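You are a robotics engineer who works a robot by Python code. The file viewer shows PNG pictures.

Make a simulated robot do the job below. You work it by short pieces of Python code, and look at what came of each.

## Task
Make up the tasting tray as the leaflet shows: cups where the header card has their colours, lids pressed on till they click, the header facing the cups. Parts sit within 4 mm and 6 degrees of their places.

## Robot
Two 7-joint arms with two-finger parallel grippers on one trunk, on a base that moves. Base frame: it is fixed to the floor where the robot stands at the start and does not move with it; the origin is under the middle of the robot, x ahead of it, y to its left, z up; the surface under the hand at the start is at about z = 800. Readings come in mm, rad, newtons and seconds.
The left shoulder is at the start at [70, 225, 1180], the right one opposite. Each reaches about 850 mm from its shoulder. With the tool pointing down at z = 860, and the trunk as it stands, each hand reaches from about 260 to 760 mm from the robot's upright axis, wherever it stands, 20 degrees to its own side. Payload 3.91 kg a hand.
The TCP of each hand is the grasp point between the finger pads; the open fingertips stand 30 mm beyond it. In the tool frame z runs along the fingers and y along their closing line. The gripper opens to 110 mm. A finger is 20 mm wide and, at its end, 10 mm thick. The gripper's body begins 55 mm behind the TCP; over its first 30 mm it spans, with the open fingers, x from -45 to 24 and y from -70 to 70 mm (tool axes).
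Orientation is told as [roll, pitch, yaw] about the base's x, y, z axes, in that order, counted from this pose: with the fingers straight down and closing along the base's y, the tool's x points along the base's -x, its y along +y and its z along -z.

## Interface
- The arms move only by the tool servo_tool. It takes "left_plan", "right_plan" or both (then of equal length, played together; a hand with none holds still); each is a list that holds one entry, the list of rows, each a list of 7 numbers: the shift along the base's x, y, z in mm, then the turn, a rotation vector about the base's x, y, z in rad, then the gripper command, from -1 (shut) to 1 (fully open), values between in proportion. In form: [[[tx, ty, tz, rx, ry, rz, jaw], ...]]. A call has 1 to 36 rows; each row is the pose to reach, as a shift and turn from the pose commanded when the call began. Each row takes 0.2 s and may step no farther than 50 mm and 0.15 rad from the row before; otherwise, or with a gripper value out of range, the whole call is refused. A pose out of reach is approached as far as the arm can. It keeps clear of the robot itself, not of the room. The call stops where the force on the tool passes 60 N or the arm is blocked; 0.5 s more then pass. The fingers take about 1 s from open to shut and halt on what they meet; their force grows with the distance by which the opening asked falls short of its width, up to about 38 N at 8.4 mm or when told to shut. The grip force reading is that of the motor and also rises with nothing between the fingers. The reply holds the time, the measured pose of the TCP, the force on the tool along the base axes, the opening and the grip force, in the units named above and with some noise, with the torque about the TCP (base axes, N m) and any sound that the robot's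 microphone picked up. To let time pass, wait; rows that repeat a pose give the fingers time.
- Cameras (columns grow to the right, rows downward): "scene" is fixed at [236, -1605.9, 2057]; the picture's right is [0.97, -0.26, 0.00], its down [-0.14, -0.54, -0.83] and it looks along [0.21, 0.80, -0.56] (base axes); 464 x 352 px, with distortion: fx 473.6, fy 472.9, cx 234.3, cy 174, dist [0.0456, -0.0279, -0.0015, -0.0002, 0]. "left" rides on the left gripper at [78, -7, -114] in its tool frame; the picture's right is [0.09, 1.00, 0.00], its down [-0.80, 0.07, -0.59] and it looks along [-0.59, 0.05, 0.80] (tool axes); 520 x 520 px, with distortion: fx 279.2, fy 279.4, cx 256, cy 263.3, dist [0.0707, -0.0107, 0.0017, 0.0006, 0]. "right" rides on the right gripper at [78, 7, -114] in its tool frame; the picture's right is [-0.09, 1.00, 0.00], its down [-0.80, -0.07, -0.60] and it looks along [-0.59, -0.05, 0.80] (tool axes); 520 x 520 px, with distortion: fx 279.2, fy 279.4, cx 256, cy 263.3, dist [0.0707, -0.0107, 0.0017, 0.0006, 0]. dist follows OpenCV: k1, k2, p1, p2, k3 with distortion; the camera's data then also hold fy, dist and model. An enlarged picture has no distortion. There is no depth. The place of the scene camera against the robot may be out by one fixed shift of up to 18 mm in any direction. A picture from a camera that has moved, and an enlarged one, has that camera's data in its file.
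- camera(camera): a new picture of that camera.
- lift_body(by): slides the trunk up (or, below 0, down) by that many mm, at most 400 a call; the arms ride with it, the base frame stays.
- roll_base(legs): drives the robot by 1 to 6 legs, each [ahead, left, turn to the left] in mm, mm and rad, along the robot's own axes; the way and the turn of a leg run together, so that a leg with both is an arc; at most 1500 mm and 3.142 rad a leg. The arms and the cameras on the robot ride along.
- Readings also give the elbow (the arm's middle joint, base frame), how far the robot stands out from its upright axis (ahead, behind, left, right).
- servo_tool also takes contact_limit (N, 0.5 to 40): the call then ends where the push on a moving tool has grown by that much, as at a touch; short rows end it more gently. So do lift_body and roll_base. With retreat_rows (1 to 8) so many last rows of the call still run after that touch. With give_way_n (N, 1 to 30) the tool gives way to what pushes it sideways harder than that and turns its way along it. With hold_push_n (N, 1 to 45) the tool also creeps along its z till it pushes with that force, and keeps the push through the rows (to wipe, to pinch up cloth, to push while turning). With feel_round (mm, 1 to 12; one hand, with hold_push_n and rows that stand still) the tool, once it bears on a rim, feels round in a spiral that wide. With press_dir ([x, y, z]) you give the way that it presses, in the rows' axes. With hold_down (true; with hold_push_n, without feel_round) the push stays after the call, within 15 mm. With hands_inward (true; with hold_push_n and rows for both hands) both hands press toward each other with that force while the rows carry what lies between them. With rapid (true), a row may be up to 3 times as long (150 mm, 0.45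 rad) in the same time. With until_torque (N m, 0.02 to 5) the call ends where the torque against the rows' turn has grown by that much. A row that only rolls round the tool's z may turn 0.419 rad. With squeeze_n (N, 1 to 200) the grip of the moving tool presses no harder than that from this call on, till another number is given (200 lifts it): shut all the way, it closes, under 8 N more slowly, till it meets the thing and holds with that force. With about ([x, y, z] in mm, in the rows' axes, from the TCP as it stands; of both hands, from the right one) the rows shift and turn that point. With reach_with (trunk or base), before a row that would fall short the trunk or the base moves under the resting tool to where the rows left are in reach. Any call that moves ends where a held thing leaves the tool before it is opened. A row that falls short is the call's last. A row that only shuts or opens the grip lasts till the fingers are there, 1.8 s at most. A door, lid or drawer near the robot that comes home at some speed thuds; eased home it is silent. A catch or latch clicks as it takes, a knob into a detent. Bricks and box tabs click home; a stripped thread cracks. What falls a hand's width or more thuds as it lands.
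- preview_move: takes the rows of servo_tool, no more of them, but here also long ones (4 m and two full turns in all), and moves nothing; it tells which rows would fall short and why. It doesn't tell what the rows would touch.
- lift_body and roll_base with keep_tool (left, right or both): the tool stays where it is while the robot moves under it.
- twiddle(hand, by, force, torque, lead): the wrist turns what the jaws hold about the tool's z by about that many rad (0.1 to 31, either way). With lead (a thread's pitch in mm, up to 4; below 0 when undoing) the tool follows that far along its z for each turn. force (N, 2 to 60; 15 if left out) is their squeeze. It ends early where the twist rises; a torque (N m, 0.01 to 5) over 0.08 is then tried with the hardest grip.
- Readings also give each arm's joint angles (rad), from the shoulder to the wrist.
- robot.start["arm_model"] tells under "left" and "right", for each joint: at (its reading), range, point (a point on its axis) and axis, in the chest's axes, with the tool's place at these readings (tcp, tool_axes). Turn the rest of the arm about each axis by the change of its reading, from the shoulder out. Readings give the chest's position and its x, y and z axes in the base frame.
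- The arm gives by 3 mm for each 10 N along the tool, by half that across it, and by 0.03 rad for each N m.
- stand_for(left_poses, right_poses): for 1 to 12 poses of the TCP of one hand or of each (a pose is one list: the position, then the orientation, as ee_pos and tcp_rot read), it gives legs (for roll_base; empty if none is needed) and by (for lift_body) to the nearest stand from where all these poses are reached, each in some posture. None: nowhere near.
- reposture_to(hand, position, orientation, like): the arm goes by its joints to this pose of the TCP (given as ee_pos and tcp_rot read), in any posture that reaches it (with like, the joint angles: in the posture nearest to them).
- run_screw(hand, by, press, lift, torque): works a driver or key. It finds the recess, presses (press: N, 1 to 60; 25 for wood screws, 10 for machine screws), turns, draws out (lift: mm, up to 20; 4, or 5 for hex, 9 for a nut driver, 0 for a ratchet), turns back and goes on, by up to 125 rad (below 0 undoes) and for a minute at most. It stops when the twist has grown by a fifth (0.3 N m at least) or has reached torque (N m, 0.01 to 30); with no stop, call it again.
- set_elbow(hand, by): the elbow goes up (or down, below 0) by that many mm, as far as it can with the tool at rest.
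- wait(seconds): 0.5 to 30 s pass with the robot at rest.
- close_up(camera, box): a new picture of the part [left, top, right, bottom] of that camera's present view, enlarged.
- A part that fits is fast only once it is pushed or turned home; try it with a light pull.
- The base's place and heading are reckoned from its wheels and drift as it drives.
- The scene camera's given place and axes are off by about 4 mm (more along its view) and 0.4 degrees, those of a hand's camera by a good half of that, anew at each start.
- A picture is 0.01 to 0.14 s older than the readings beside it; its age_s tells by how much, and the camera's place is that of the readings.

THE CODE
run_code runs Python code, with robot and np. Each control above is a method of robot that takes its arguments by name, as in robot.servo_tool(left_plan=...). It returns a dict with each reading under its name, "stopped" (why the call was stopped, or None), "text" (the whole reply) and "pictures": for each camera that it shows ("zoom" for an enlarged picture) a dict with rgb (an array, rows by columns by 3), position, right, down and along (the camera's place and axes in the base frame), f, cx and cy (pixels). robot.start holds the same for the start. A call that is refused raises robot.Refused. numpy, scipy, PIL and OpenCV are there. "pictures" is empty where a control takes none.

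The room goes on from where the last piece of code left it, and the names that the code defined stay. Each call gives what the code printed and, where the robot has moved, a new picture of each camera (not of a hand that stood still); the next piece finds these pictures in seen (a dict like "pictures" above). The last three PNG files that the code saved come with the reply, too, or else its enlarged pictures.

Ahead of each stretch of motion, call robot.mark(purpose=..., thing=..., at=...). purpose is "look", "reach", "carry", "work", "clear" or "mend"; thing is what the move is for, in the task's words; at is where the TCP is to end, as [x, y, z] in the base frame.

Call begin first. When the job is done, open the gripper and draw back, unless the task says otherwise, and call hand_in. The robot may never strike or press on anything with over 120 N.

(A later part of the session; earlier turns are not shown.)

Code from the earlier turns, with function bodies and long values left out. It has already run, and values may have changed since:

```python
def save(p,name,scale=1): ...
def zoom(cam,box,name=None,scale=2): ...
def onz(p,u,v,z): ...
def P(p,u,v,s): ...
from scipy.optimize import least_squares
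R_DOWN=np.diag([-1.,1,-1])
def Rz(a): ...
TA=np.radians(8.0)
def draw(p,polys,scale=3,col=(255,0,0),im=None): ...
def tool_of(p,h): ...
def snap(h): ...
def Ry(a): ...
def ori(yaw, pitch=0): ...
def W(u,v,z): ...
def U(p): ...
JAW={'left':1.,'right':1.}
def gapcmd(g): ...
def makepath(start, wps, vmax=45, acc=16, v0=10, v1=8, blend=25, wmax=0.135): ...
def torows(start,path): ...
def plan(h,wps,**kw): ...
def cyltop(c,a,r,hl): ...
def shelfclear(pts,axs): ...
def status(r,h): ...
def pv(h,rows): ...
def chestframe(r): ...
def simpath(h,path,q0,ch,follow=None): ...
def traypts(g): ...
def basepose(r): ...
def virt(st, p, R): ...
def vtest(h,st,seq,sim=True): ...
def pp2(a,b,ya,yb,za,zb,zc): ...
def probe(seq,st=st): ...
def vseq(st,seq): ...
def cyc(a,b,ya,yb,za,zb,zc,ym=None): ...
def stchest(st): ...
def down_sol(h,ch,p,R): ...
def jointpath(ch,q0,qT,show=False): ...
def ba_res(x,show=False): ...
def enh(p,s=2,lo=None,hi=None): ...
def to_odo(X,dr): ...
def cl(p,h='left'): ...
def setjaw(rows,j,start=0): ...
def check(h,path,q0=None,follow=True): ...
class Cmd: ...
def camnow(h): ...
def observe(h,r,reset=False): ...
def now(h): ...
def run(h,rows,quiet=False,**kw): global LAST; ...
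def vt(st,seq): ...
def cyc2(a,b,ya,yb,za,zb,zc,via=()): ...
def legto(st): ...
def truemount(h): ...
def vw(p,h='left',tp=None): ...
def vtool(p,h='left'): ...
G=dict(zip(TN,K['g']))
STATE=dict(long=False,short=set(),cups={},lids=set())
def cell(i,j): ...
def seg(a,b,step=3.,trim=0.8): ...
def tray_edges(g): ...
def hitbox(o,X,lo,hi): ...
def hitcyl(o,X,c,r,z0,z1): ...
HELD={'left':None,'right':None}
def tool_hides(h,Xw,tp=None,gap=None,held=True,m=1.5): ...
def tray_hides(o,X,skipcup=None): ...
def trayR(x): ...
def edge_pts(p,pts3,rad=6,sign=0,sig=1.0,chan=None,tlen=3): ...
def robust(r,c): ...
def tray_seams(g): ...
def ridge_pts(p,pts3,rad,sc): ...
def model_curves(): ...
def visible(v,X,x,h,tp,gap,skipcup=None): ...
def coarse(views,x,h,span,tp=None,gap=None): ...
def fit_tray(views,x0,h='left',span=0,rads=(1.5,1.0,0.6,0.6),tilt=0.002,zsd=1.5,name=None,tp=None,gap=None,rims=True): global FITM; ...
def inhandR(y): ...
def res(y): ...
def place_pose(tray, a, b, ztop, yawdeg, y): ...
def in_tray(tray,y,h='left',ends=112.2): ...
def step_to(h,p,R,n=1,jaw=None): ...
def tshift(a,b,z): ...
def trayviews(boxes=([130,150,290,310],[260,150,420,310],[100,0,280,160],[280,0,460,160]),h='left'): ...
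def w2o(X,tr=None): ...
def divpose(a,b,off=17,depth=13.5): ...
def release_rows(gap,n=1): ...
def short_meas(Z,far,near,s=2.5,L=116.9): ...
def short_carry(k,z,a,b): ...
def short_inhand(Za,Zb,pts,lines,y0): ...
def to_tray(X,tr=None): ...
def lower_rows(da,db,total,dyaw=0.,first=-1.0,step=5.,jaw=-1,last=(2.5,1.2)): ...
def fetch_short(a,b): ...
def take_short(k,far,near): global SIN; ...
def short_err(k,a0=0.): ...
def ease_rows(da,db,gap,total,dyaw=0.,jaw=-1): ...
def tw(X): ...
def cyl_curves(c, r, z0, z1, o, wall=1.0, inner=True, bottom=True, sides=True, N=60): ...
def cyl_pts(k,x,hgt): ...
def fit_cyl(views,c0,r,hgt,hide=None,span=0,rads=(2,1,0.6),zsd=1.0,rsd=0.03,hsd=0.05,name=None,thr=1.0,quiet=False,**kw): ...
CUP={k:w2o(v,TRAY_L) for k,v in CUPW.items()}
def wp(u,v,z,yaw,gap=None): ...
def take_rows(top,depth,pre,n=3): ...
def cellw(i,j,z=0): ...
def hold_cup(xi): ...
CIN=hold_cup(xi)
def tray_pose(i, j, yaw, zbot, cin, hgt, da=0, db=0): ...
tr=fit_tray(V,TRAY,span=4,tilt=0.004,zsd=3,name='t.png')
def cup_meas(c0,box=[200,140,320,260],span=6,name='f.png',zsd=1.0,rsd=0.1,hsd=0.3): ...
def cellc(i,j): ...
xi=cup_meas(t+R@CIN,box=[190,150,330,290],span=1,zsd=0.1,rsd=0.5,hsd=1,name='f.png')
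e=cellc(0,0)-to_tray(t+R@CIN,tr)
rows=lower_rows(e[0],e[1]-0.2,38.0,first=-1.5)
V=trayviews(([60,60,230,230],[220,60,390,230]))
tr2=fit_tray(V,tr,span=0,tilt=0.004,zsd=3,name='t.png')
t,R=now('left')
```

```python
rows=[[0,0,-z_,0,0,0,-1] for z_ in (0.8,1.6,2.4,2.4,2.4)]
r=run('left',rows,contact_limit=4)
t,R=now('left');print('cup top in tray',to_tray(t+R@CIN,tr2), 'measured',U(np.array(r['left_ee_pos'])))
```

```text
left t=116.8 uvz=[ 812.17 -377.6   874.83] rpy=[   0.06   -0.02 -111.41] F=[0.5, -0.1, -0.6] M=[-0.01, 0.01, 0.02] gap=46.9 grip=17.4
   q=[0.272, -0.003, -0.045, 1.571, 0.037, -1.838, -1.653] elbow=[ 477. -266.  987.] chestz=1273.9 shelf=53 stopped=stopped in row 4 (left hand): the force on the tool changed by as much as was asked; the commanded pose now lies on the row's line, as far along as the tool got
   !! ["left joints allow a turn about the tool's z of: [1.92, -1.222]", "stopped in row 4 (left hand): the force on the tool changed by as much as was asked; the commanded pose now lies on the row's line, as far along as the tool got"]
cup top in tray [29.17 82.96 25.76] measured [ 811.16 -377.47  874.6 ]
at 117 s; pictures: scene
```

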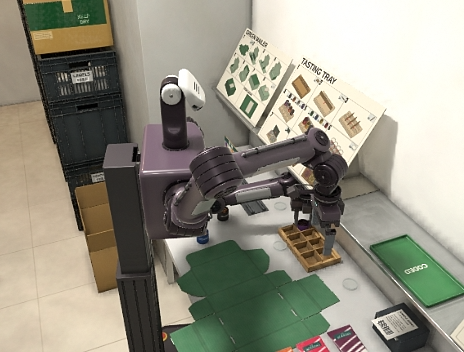

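```python
V=trayviews(([85,150,235,300],[220,110,370,260]))
tr3=fit_tray(V,tr2,span=2,tilt=0.004,zsd=3)
t,R=now('left');print('cup top in tray',to_tray(t+R@CIN,tr3))
def T2W(X,tr): return np.array(X,float)@trayR(tr).T+tr[:3]
v=V[0]
im=None
for hf,col in((17,(255,0,0)),(20,(0,255,0))):
    im=draw(v,[T2W([[-53.5,b,-hf] for b in np.linspace(70,90,3)],tr3),T2W([[a,55.4,-hf] for a in np.linspace(-45,-35,3)],tr3)],2.5,col,im)
for tp_,col in((12,(0,255,0)),(15,(255,0,0))):
    im=draw(v,[T2W([[-1.5,112,tp_],[1.5,112,tp_]],tr3),T2W([[-58.5,52.4,tp_],[-58.5,55.4,tp_]],tr3)],2.5,col,im)
save(im,'a.png')
```

```text
coarse [1.  0.5 0. ] 673.0 416.0
tray [ 784.51 -460.82  828.49] yaw 0.42 tilt [-0.04 -0.08] n 167 inl 0.96 med 0.07 sd [0.14 0.08 0.35] 0.09
cup top in tray [28.09 82.59 26.01]
at 117 s; pictures: a.png
```

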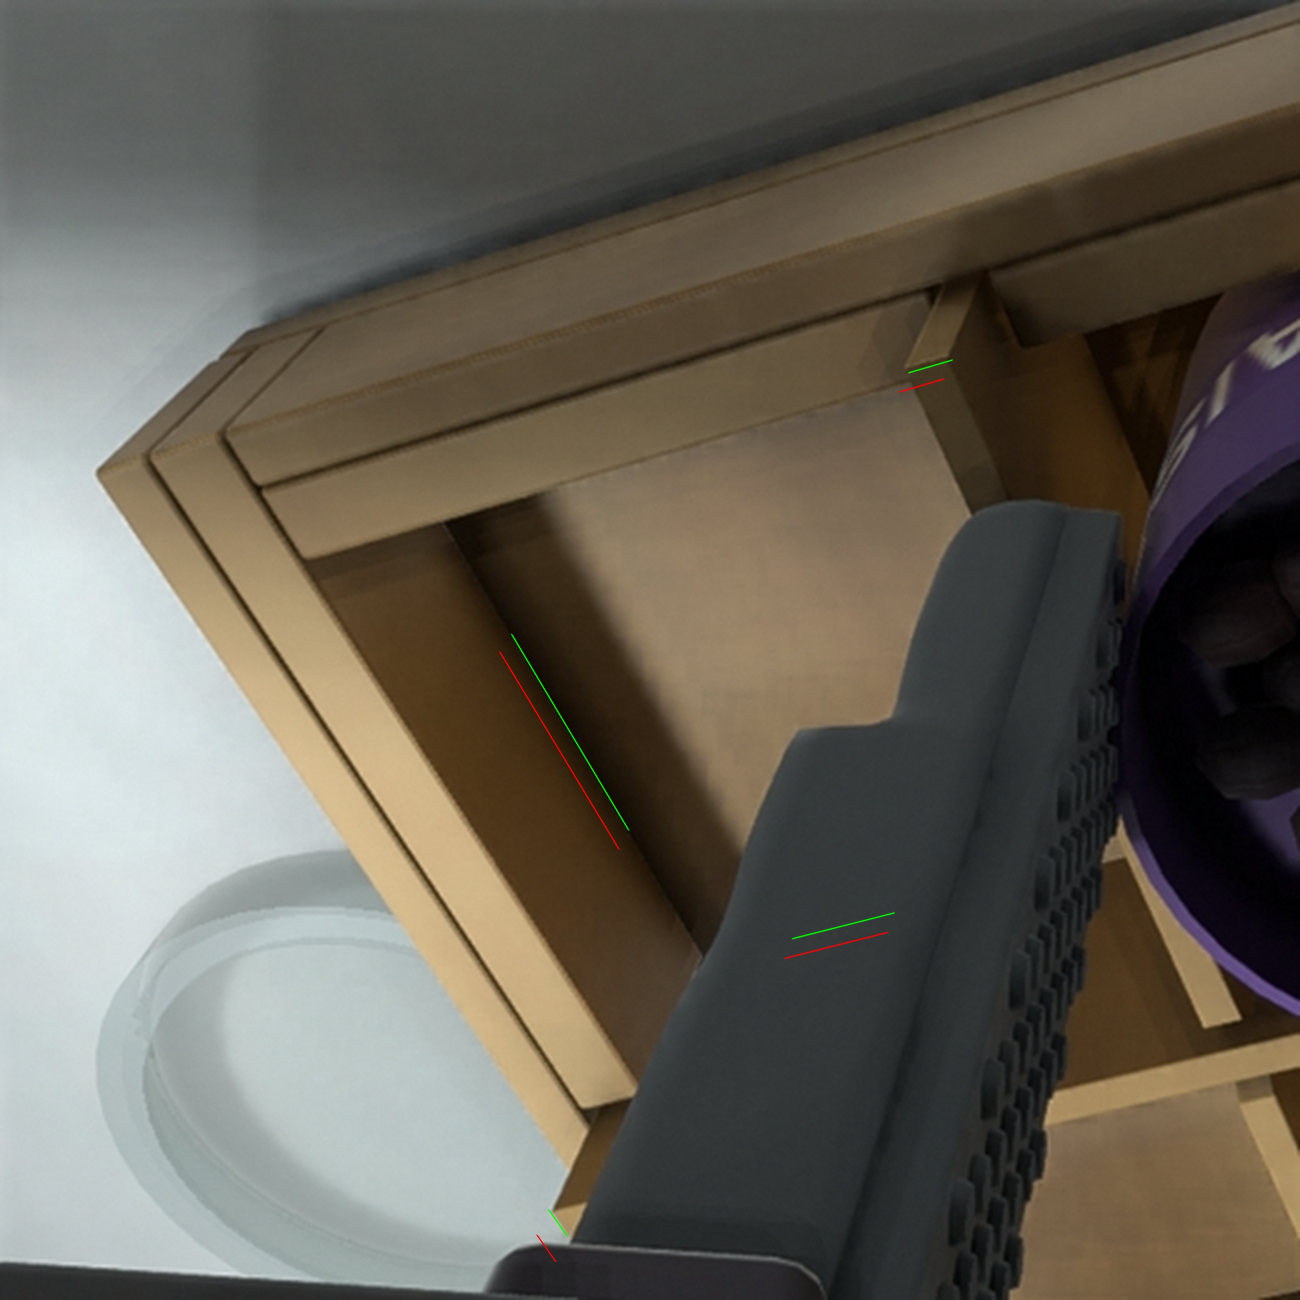

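```python
l=vw(snap('left'))
g=l['rgb'].astype(float).mean(2)
for row in (20,80,140,200,260,310):
    seg_=g[row-2:row+3,390:440].mean(0);k=np.argmin(seg_)+390
    print(row,k,U(onz(l,k,row,802.3)))
STATE['cups'][(0,0)]='purple';TRAY=np.r_[(tr[:4]+tr2[:4]+tr3[:4])/3,0,0];print(U(TRAY[:3]),np.degrees(TRAY[3]-TA))
def yawof(R): return np.degrees(np.arctan2(*((Rz(-TA)@R@R_DOWN.T)[[1,0],0])))
def show(path): print(' '.join('(%.0f %.0f %.0f|%.0f|%.0f)'%(*U(p),yawof(R),(j+1)*55) for p,R,j in path))
def leave(gap,up,wps,**kw):
    t,R=now('left');js=JAW['left'];JAW['left']=gapcmd(gap)
    out=plan('left',[(t+[0,0,up],R,gapcmd(gap))]+wps,**kw);JAW['left']=js;return out
c=U(CUP['white']);u0,v0,z0=U(now('left')[0])
WPS=[wp(u0-25,v0+3,895,-110,58),wp(705,-325,893,-100,64),wp(690,-232,891,-92),wp(720,-135,890,-85),wp(c[0]-25,c[1]-6,890,-85),wp(c[0],c[1],886,-85)]
rows,path=leave(57,16,WPS,blend=25)
check('left',path);pv('left',rows);show(path)
```

```text
20 418 [ 910.71 -312.72  802.3 ]
80 415 [ 911.18 -337.35  802.3 ]
140 409 [ 909.88 -367.87  802.3 ]
200 410 [ 912.3  -408.66  802.3 ]
260 408 [ 912.69 -461.87  802.3 ]
310 407 [ 913.12 -520.63  802.3 ]
[ 783.86 -460.89  828.52] 0.4567348195930656
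sim ok True J6 -1.94 -1.82 J5 0.04 0.17 shelf 34 end q [ 0.33  0.24  0.52  1.42  0.14 -1.82 -1.9 ]
14 rows: every row is in reach
(812 -378 884|-111|57) (793 -373 893|-110|58) (757 -356 894|-106|60) (719 -332 893|-102|63) (700 -297 892|-98|64) (694 -253 891|-94|64) (697 -209 891|-90|64) (710 -167 890|-87|64) (732 -132 890|-85|64) (771 -111 890|-85|64) (806 -95 890|-85|64) (828 -87 888|-85|64) (835 -85 887|-85|64) (843 -84 886|-85|64)
at 117 s; pictures: scene
```

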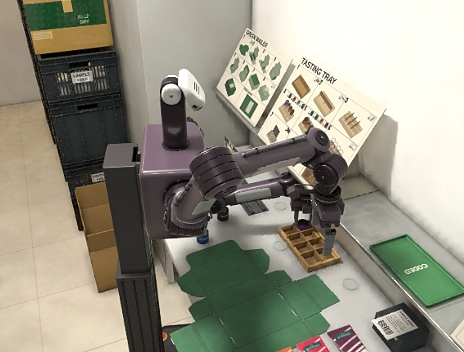

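```python
def go_next(gap,up,wps,thing0,thing1,at,blend=25,**kw):
    rows,path=leave(gap,up,wps,blend=blend,**kw);check('left',path)
    if not pv('left',rows): show(path);return None
    t,R=now('left')
    robot.mark(purpose='clear',thing=thing0,at=[float(x) for x in t+[0,0,up]])
    run('left',release_rows(gap),quiet=True);HELD['left']=None
    rows,path=leave(gap,up,wps,blend=blend,**kw)
    robot.mark(purpose='reach',thing=thing1,at=[float(x) for x in at])
    return run('left',rows)
WPS=[wp(u0-25,v0+3,898,-110,58),wp(705,-325,894,-100,64),wp(690,-232,891,-92),wp(720,-135,890,-85),wp(c[0]-25,c[1]-6,890,-85),wp(c[0],c[1],886,-85)]
r=go_next(57,22,WPS,'purple cup','white cup',W(c[0],c[1],866.5),v0=12)
x=cup_meas(CUP['white'],zsd=0.5,rsd=0.3,hsd=1)
zoom('scene',[272,205,350,274],'s.png',2)
```

```text
sim ok True J6 -1.94 -1.82 J5 0.04 0.17 shelf 31 end q [ 0.33  0.24  0.52  1.42  0.14 -1.82 -1.9 ]
14 rows: every row is in reach
left t=120.8 uvz=[842.79 -83.17 885.89] rpy=[  0.04   0.03 -85.11] F=[0.2, -0.4, 0.9] M=[0.0, 0.04, 0.02] gap=63.1 grip=0.0
   q=[0.318, 0.23, 0.532, 1.445, 0.11, -1.829, -1.888] elbow=[ 506. -191. 1002.] chestz=1272.2 shelf=41 stopped=None
   !! ["left joints allow a turn about the tool's z of: [2.094, -1.396]"]
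cyl [843.94 -83.21 846.13] r 24.23 h 42.70 n 84 inl 0.96 med 0.03
in tool [-0.16  1.12 39.77]
at 121 s; pictures: scene, left, f.png, s.png
```

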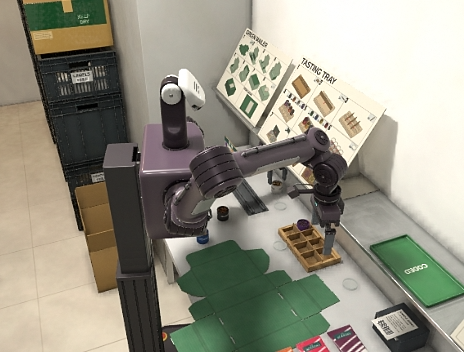

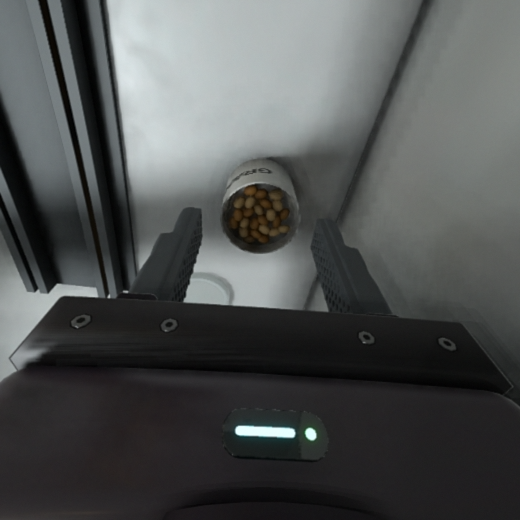

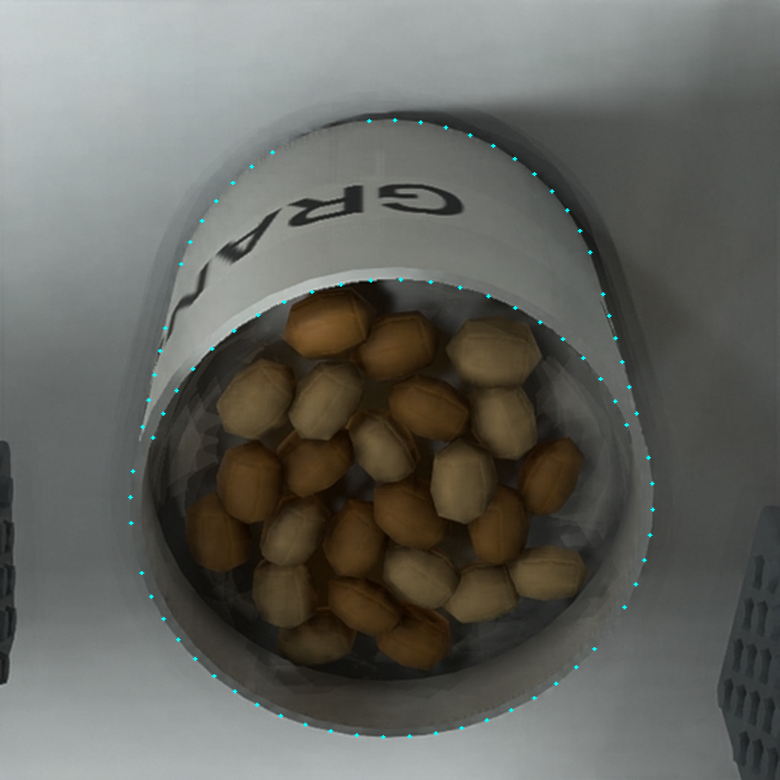

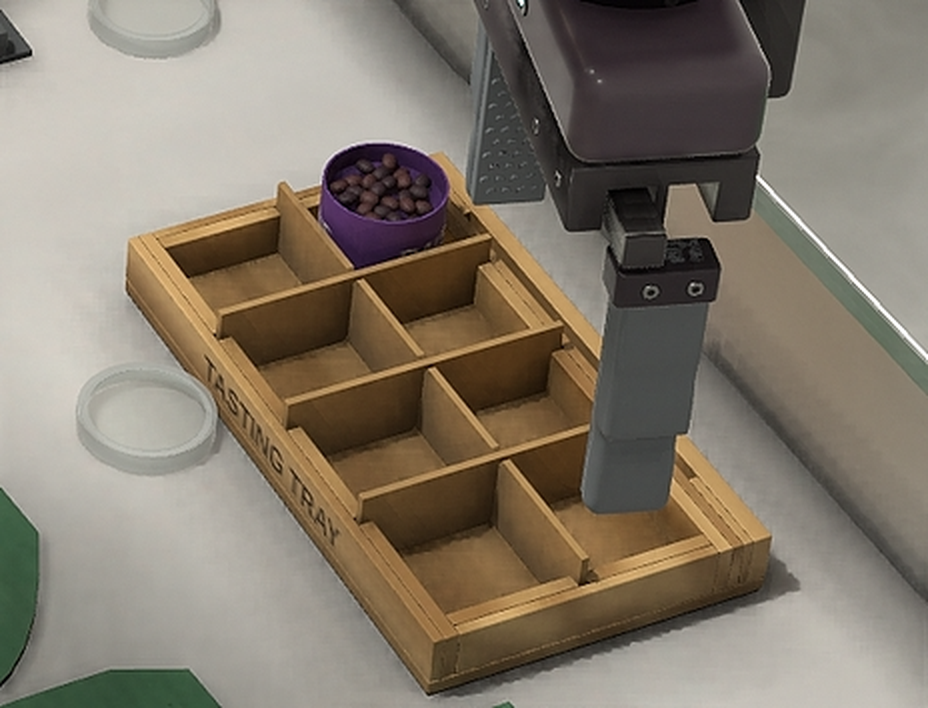

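```python
def take_cup(x):
    rows=take_rows(x[:3],9.8,57)
    r=run('left',rows,squeeze_n=20,quiet=True);print('gap',r['left_finger_gap'],'grip',r['left_grip_force'],'F',r['left_force'],r['stopped'],U(now('left')[0]))
    t,R=now('left')
    xi=cup_meas(np.r_[t[:2],x[2]],box=[190,150,330,290],span=2,zsd=0.3,rsd=0.3,hsd=1)
    return hold_cup(xi)
CIN=take_cup(x)
def cup_pose(i,j,yaw,zbot):
    d=cellc(i,j)-cell(i,j);return tray_pose(i,j,yaw,zbot,CIN,43.6,d[0],d[1])
ph,Rh=cup_pose(0,1,-112,17);print(U(ph))
u0,v0,z0=U(now('left')[0]);uh,vh,zh=U(ph)
rows,path=plan('left',[(W(u0,v0,z0+16),now('left')[1]),wp(u0-35,v0-8,891,-85),wp(715,-130,892,-86),wp(680,-232,894,-93),wp(672,-340,901,-102),wp(690,vh+8,zh,-108),wp(750,vh-4,zh,-111),(ph,Rh)],blend=25)
check('left',path);ok=pv('left',rows);show(path)
```

```text
gap 47.0 grip 18.0 F [0.2, -0.3, -1.0] None [843.93 -83.4  866.33]
cyl [843.73 -81.55 846.14] r 24.22 h 43.16 n 70 inl 0.96 med 0.02
in tool [ 1.86 -0.06 20.19]
[ 810.52 -435.46  909.31]
sim ok True J6 -1.98 -1.8 J5 -0.01 0.12 shelf 18 end q [ 0.37 -0.06 -0.14  1.52 -0.01 -1.9  -1.5 ]
16 rows: every row is in reach
(843 -84 876|-85|0) (825 -88 886|-85|0) (786 -101 891|-85|0) (745 -118 892|-86|0) (712 -143 892|-87|0) (696 -185 893|-90|0) (683 -227 894|-93|0) (677 -271 897|-96|0) (674 -316 899|-100|0) (676 -360 903|-103|0) (685 -404 907|-106|0) (711 -431 909|-109|0) (755 -438 909|-111|0) (786 -437 909|-111|0) (803 -436 909|-111|0) (811 -435 909|-112|0)
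at 123 s; pictures: scene, left, f.png
```

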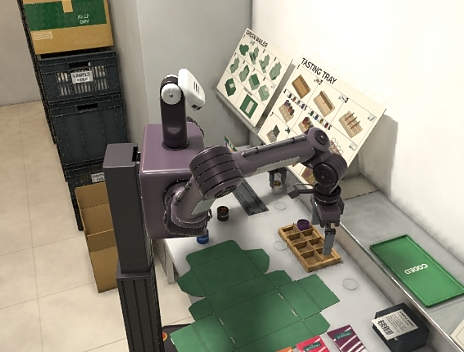

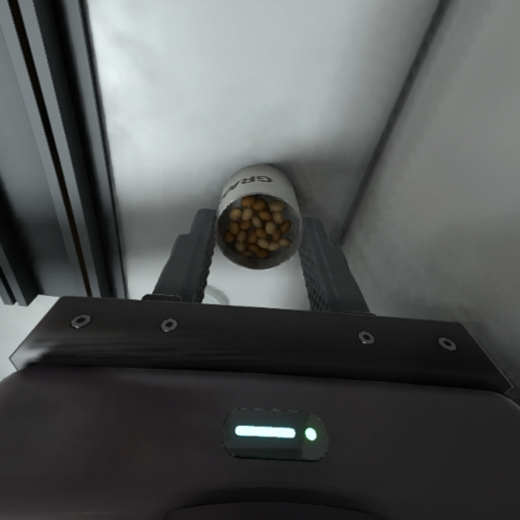

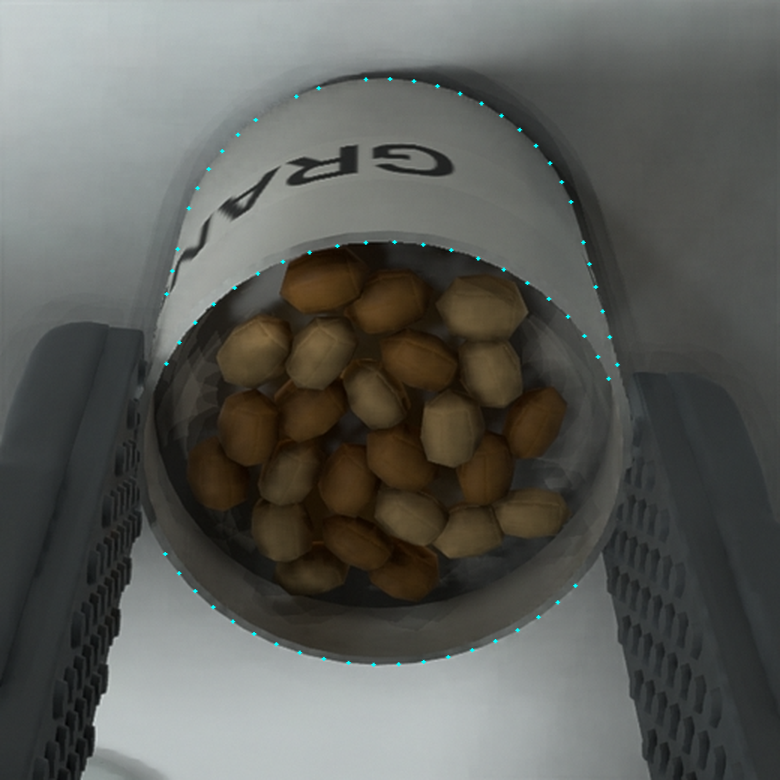

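```python
BOXT=([110,100,250,240],[220,95,360,235],[60,160,200,300])
def cell_err(i,j,boxes=BOXT,span=3,name='t.png'):
    global TRH
    TRH=fit_tray(trayviews(boxes),TRAY,span=span,tilt=0.004,zsd=3,name=name)
    t,R=now('left');c=to_tray(t+R@CIN,TRH);e=cellc(i,j)-c
    print('held top in tray',c,'err',e[:2]);return e[0],e[1],c[2]
robot.mark(purpose='carry',thing='white cup',at=[float(x) for x in cup_pose(0,1,-112,-18.5)[0]])
r=run('left',rows)
da,db,zz=cell_err(0,1,boxes=([90,60,230,200],[220,50,360,190],[90,160,230,300]))
```

```text
left t=125.3 uvz=[ 690.25 -196.24  893.72] rpy=[ -0.09   0.06 -90.65] F=[0.4, 0.3, 0.6] M=[0.03, 0.0, 0.0] gap=23.4 grip=0.0
   q=[-0.175, -0.014, 0.349, 2.107, 0.127, -1.939, -1.765] elbow=[ 348. -223.  973.] chestz=1272.7 shelf=34 stopped=stopped in row 8 (left hand): the held thing left the tool; the commanded pose is now the measured one
   !! ["left joints allow a turn about the tool's z of: [1.396, -1.047]", 'stopped in row 8 (left hand): the held thing left the tool; the commanded pose is now the measured one']
coarse [-3. -3.  0.] 0.0 0.0
Traceback (most recent call last):
  File "code108", line 4, in cell_err
    TRH=fit_tray(trayviews(boxes),TRAY,span=span,tilt=0.004,zsd=3,name=name)
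  File "code62", line 65, in fit_tray
    s=least_squares(res,x,x_scale=[1,1,1,.01,.01,.01]);x=s.x
  File "code62", line 64, in res
    def res(x): return np.r_[robust(raw(x),rad/3)*wt/0.4,x[4:]/tilt,(x[2]-x0[2])/zsd]
                                    ~~~^^^
  File "code62", line 62, in raw
    R=trayR(x);return np.concatenate([((proj(v,m[:,:3]@R.T+x[:3])-m[:,3:5])*m[:,6:8]).sum(1)/m[:,8] for v,m in zip(views,M) if len(m)])
                      ~~~~~~~~~~~~~~^^^^^^^^^^^^^^^^^^^^^^^^^^^^^^^^^^^^^^^^^^^^^^^^^^^^^^^^^^^^^^^^^^^^^^^^^^^^^^^^^^^^^^^^^^^^^^^^^^^
ValueError: need at least one array to concatenate
at 126 s; pictures: scene, left, 1037_zoom.png, 1038_zoom.png, 1039_zoom.png
```

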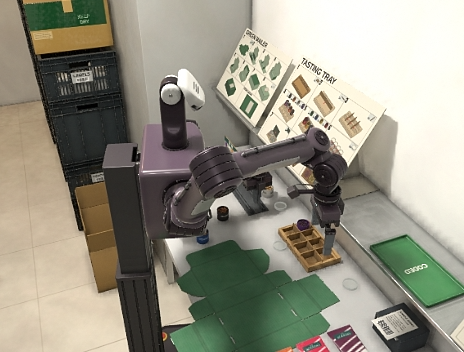

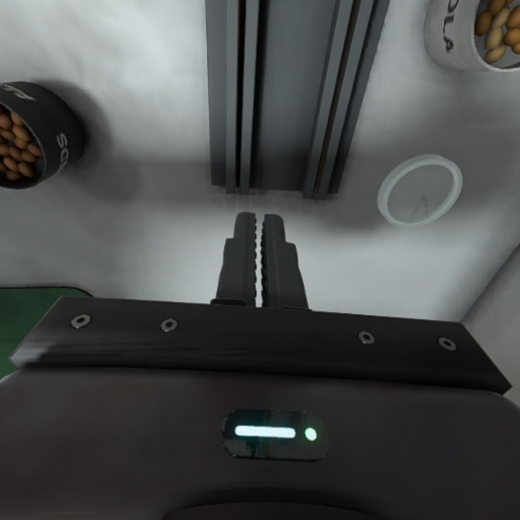

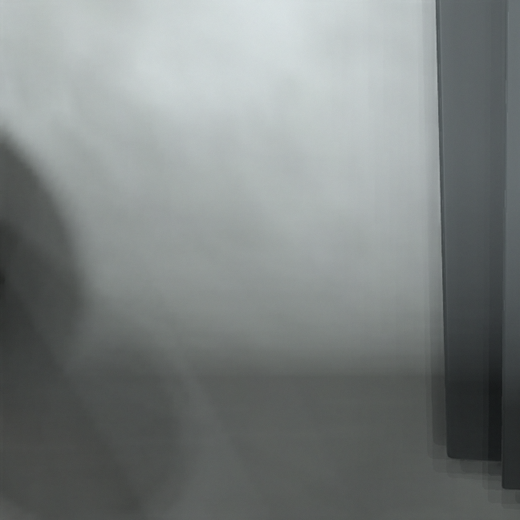

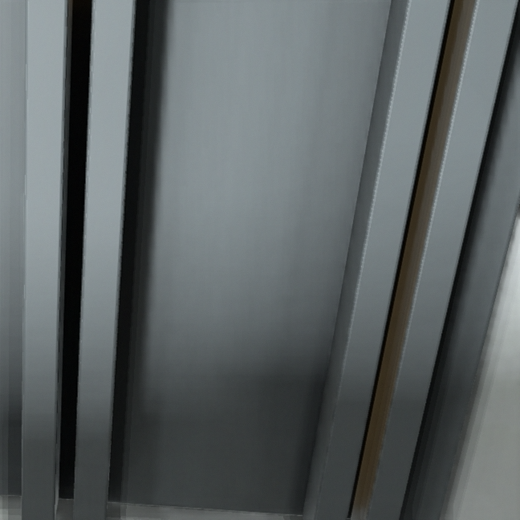

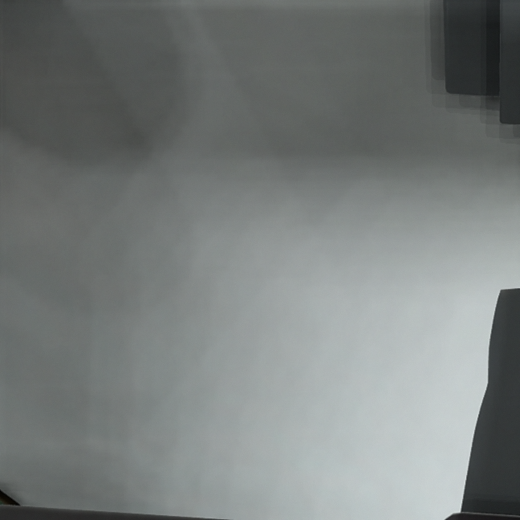

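```python
HELD['left']=None
print(r['text'])
z1=zoom('left',[400,0,520,120],'a.png',1.5)
z2=zoom('scene',[235,160,320,224],'s.png',2.5)
save(snap('left'),'l.png',2)
```

```text
time: 125.3
left_ee_pos: [711.3, -96.9, 893.3]
left_tcp_rot: [-0.001, 0.0, -1.441]
left_force: [0.4, 0.3, 0.6]
left_moment: [0.03, 0.0, 0.0]
left_finger_gap: 23.4
left_grip_force: 0.0
left_joint angles: [-0.175, -0.014, 0.349, 2.107, 0.127, -1.939, -1.765]
left_elbow: [371.2, -172.9, 973.4]
right_ee_pos: [692.2, -729.1, 1238.8]
right_tcp_rot: [0.001, 0.001, -0.142]
right_force: [-0.2, 0.1, -0.6]
right_moment: [0.03, -0.02, 0.01]
right_finger_gap: 110.0
right_grip_force: 0.1
right_joint angles: [-0.218, 2.532, 0.494, 1.902, -1.26, 0.897, 2.416]
right_elbow: [390.2, -797.1, 1511.0]
left joints allow a turn about the tool's z of: [1.396, -1.047]
trunk travel left (down, up): [-768.0, 172.0]
robot x, y, heading: [306.4, -394.2, -0.147]
stands out: [482.0, 265.0, 449.0, 467.0]
chest position: [309.4, -393.1, 1272.7]
chest axes: [[0.9899, -0.1416, -0.0029], [0.1416, 0.9899, -0.0007], [0.003, 0.0003, 1.0]]
stops so far: 1
stopped in row 8 (left hand): the held thing left the tool; the commanded pose is now the measured one
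at 126 s; pictures: a.png, s.png, l.png
```

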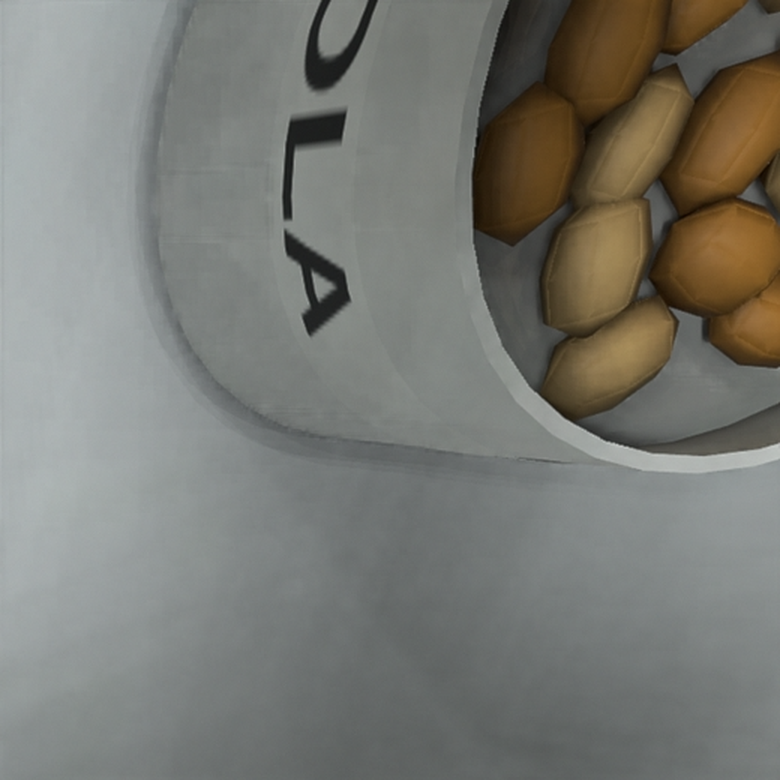

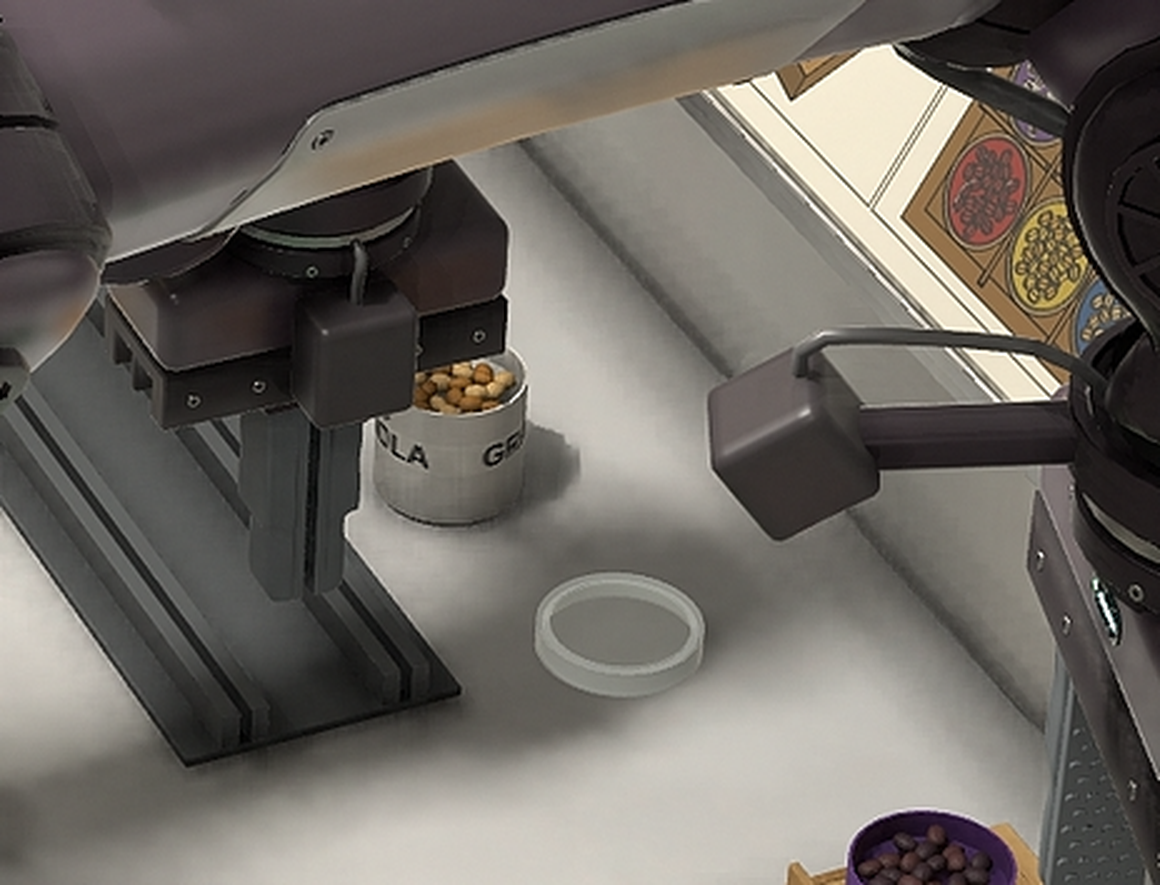

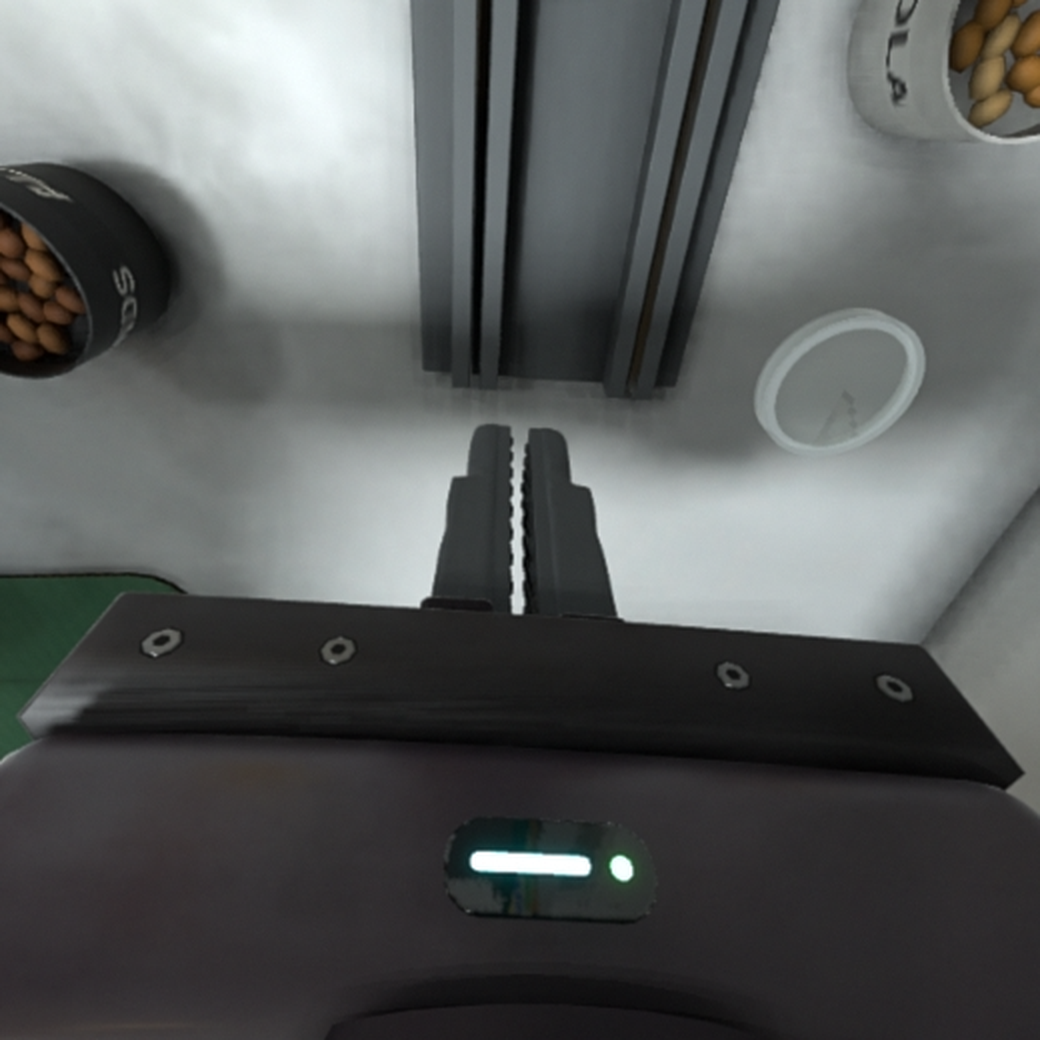

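```python
v=vw(z1)
pts=[onz(v,*P(v,a,b,1.5),802.3) if False else onz(v,(a+.5)/1.5-.5,(b+.5)/1.5-.5,802.3) for a,b in((186,20),(160,150),(163,260),(200,365),(280,428))]
pts=np.array(pts)
s=least_squares(lambda c:np.linalg.norm(pts[:,:2]-c,axis=1)-24.2,pts[:,:2].mean(0)+[20,0]);c0=np.r_[s.x,846.1];print(U(c0),s.fun)
x=fit_cyl([v],c0,24.2,43.4,span=3,zsd=0.5,name='f.png')
# lid5 and the black cup are in view too
zb=vw(zoom('left',[0,70,130,200]));xb=fit_cyl([zb],CUP['black'],24.2,43.4,span=5,zsd=0.5)
ZL5=vw(zoom('left',[365,135,475,245],'b.png',1.5))
```

```text
[793.94 -93.73 846.1 ] [ 0.32 -0.18 -0.26  0.08  0.15]
cyl [793.6  -93.52 846.09] r 24.20 h 43.40 n 31 inl 0.94 med 0.04
cyl [ 548.96 -168.79  845.91] r 24.20 h 43.39 n 56 inl 0.89 med 0.06
at 126 s; pictures: f.png, b.png
```

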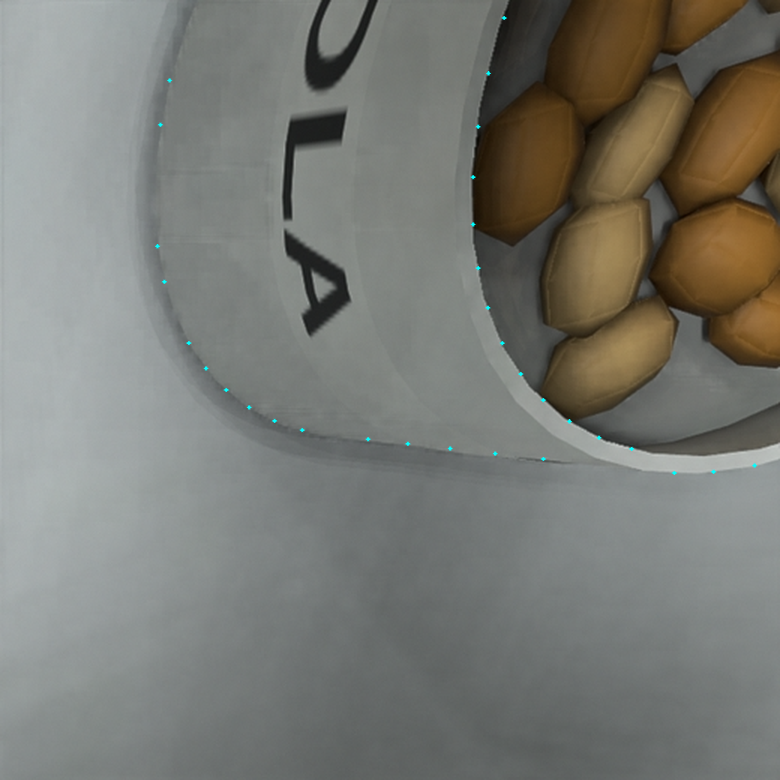

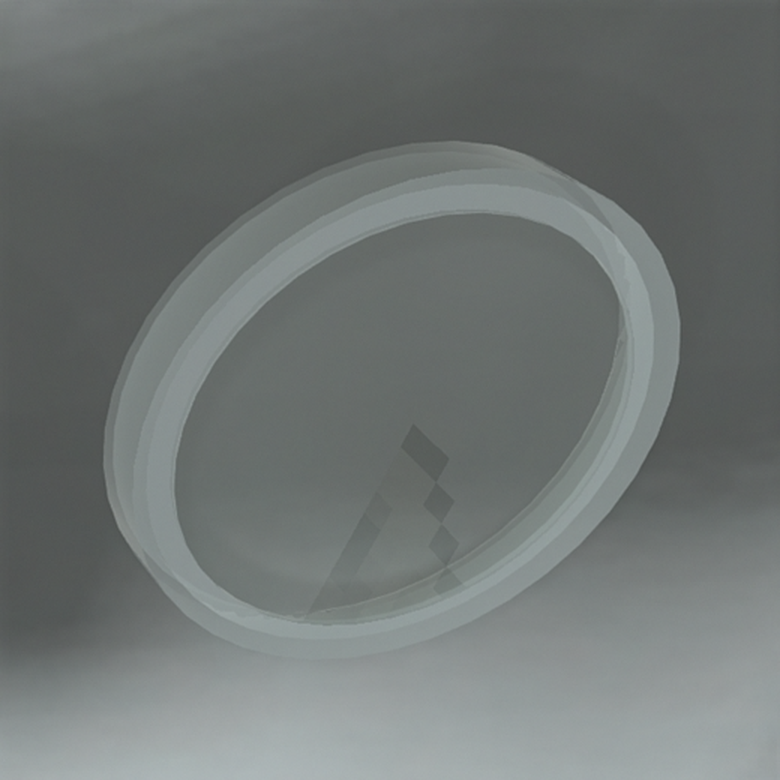

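```python
CUP['white']=x[:3].copy();CUP['black']=xb[:3].copy();c=U(CUP['white']);LID5V=ZL5
rows,path=plan('left',[wp(725,-135,891,-88),wp(c[0]-20,c[1]-8,889,-85),wp(c[0],c[1],884,-85)],blend=25);setjaw(rows,gapcmd(64))
check('left',path)
if pv('left',rows):
    robot.mark(purpose='mend',thing='white cup',at=[float(k) for k in W(c[0],c[1],863.5)])
    r=run('left',rows)
    x=cup_meas(CUP['white'],zsd=0.5,rsd=0.3,hsd=1)
```

```text
sim ok True J6 -1.94 -1.88 J5 0.13 0.13 shelf 34 end q [ 0.18  0.16  0.55  1.64  0.13 -1.88 -1.89]
7 rows: every row is in reach
left t=127.9 uvz=[793.99 -94.05 884.58] rpy=[  0.05   0.11 -84.88] F=[-0.2, -0.4, 0.4] M=[0.06, 0.04, 0.02] gap=64.9 grip=0.0
   q=[0.173, 0.15, 0.56, 1.655, 0.106, -1.876, -1.878] elbow=[ 461. -201.  984.] chestz=1272.7 shelf=42 stopped=None
   !! ["left joints allow a turn about the tool's z of: [1.92, -1.396]"]
cyl [793.69 -93.78 846.11] r 24.23 h 43.03 n 84 inl 0.94 med 0.04
in tool [ 0.22 -0.31 38.47]
at 128 s; pictures: scene, left, f.png
```

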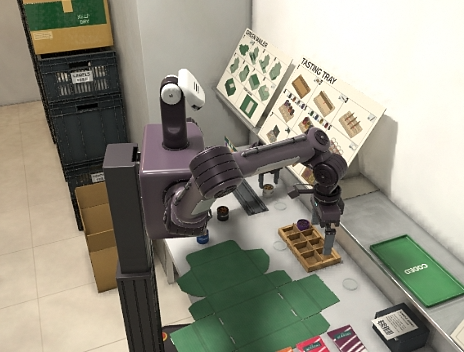

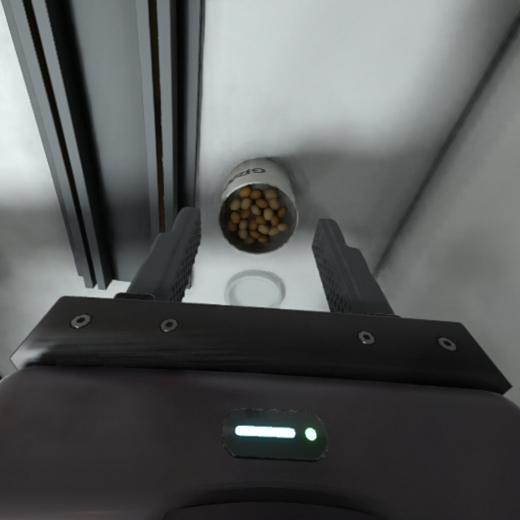

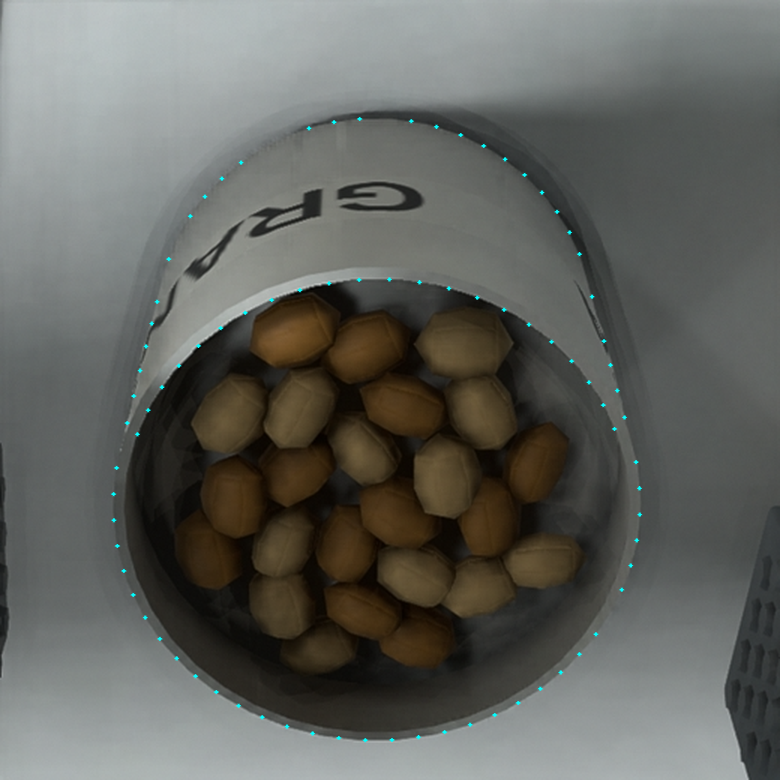

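```python
def take_cup(x,depth=12.3,sq=30):
    rows=take_rows(x[:3],depth,57)
    r=run('left',rows,squeeze_n=sq,quiet=True);print('gap',r['left_finger_gap'],'grip',r['left_grip_force'],'F',r['left_force'],r['stopped'],U(now('left')[0]))
    t,R=now('left')
    xi=cup_meas(np.r_[t[:2],x[2]],box=[190,150,330,290],span=2,zsd=0.3,rsd=0.3,hsd=1)
    return hold_cup(xi)
CIN=take_cup(x)
ph,Rh=cup_pose(0,1,-112,17);print(U(ph))
u0,v0,z0=U(now('left')[0]);uh,vh,zh=U(ph)
rows,path=plan('left',[(W(u0,v0,z0+26),now('left')[1]),wp(u0-35,v0-16,894,-85),wp(705,-145,894,-87),wp(680,-232,894,-93),wp(672,-340,901,-102),wp(690,vh+8,zh,-108),wp(750,vh-4,zh,-111),(ph,Rh)],blend=25,acc=11,vmax=42,v0=8)
check('left',path);ok=pv('left',rows);show(path)
```

```text
gap 47.1 grip 21.4 F [0.5, -0.7, -0.2] None [793.69 -93.73 863.7 ]
cyl [793.66 -94.04 846.14] r 24.31 h 43.21 n 66 inl 0.91 med 0.02
in tool [-0.34 -0.05 17.56]
[ 811.32 -433.41  906.68]
sim ok True J6 -1.97 -1.84 J5 -0.03 0.11 shelf 21 end q [ 0.37 -0.06 -0.13  1.52 -0.03 -1.89 -1.5 ]
17 rows: every row is in reach
(794 -94 872|-85|0) (787 -97 884|-85|0) (766 -107 893|-85|0) (731 -128 894|-86|0) (704 -156 894|-88|0) (691 -195 894|-90|0) (681 -235 895|-93|0) (677 -276 897|-97|0) (674 -318 900|-100|0) (676 -359 902|-103|0) (685 -400 905|-106|0) (706 -427 907|-109|0) (746 -435 907|-111|0) (776 -436 907|-111|0) (795 -434 907|-111|0) (803 -434 907|-111|0) (811 -433 907|-112|0)
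at 129 s; pictures: scene, left, f.png
```

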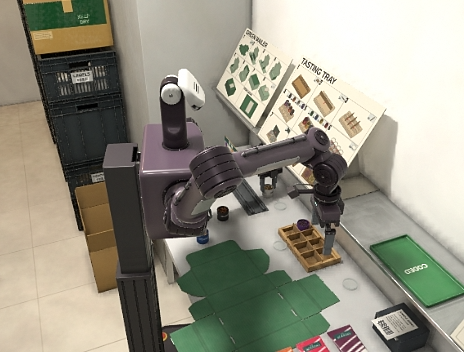

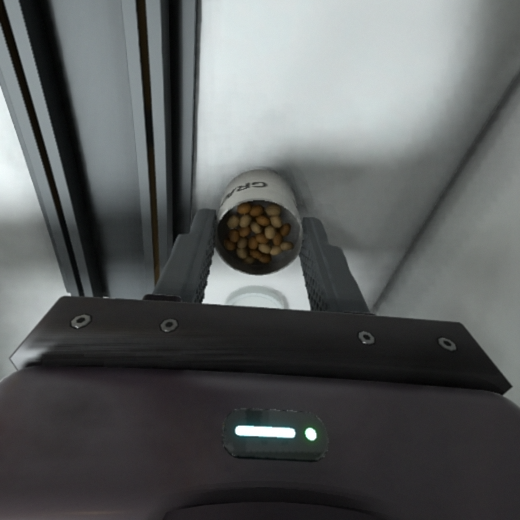

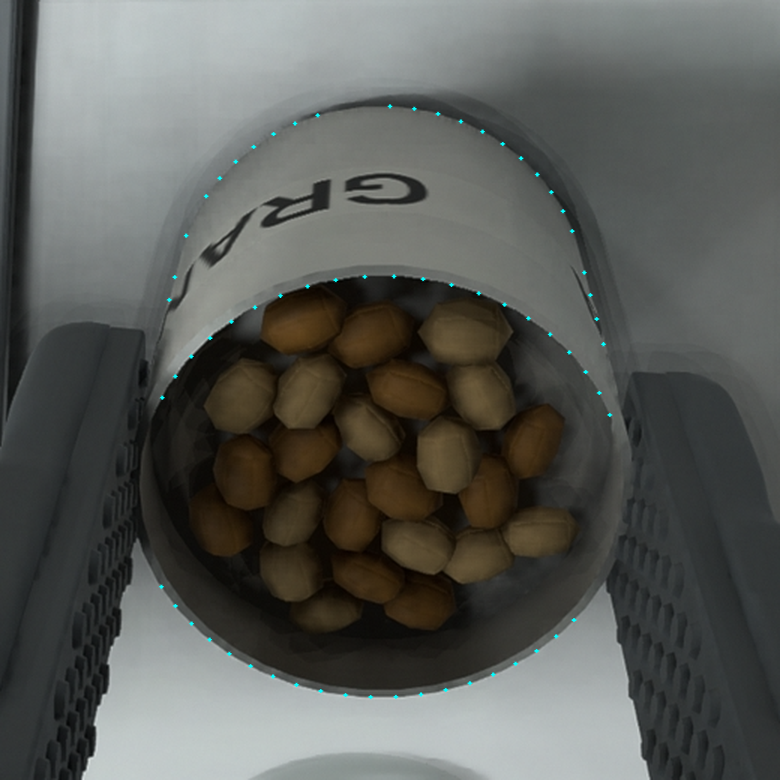

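```python
robot.mark(purpose='carry',thing='white cup',at=[float(k) for k in cup_pose(0,1,-112,-18.5)[0]])
r=run('left',rows)
if not r['stopped']: da,db,zz=cell_err(0,1,boxes=([90,60,230,200],[220,50,360,190],[90,160,230,300]))
```

```text
left t=133.7 uvz=[ 811.65 -433.4   906.6 ] rpy=[   0.02   -0.03 -111.57] F=[-0.1, 0.3, 0.2] M=[0.03, 0.0, 0.03] gap=46.9 grip=29.9
   q=[0.363, -0.058, -0.127, 1.534, -0.019, -1.895, -1.511] elbow=[ 494. -290.  999.] chestz=1274.5 shelf=21 stopped=None
   !! ["left joints allow a turn about the tool's z of: [1.222, -0.873]"]
coarse [-1.  0.  0.] 747.0 398.0
tray [ 782.93 -460.97  829.04] yaw 0.69 tilt [-0.02  0.  ] n 174 inl 0.85 med 0.06 sd [0.1  0.09 0.26] 0.08
held top in tray [28.87 26.88 60.01] err [-1.37  0.08]
at 134 s; pictures: scene, left, t.png
```

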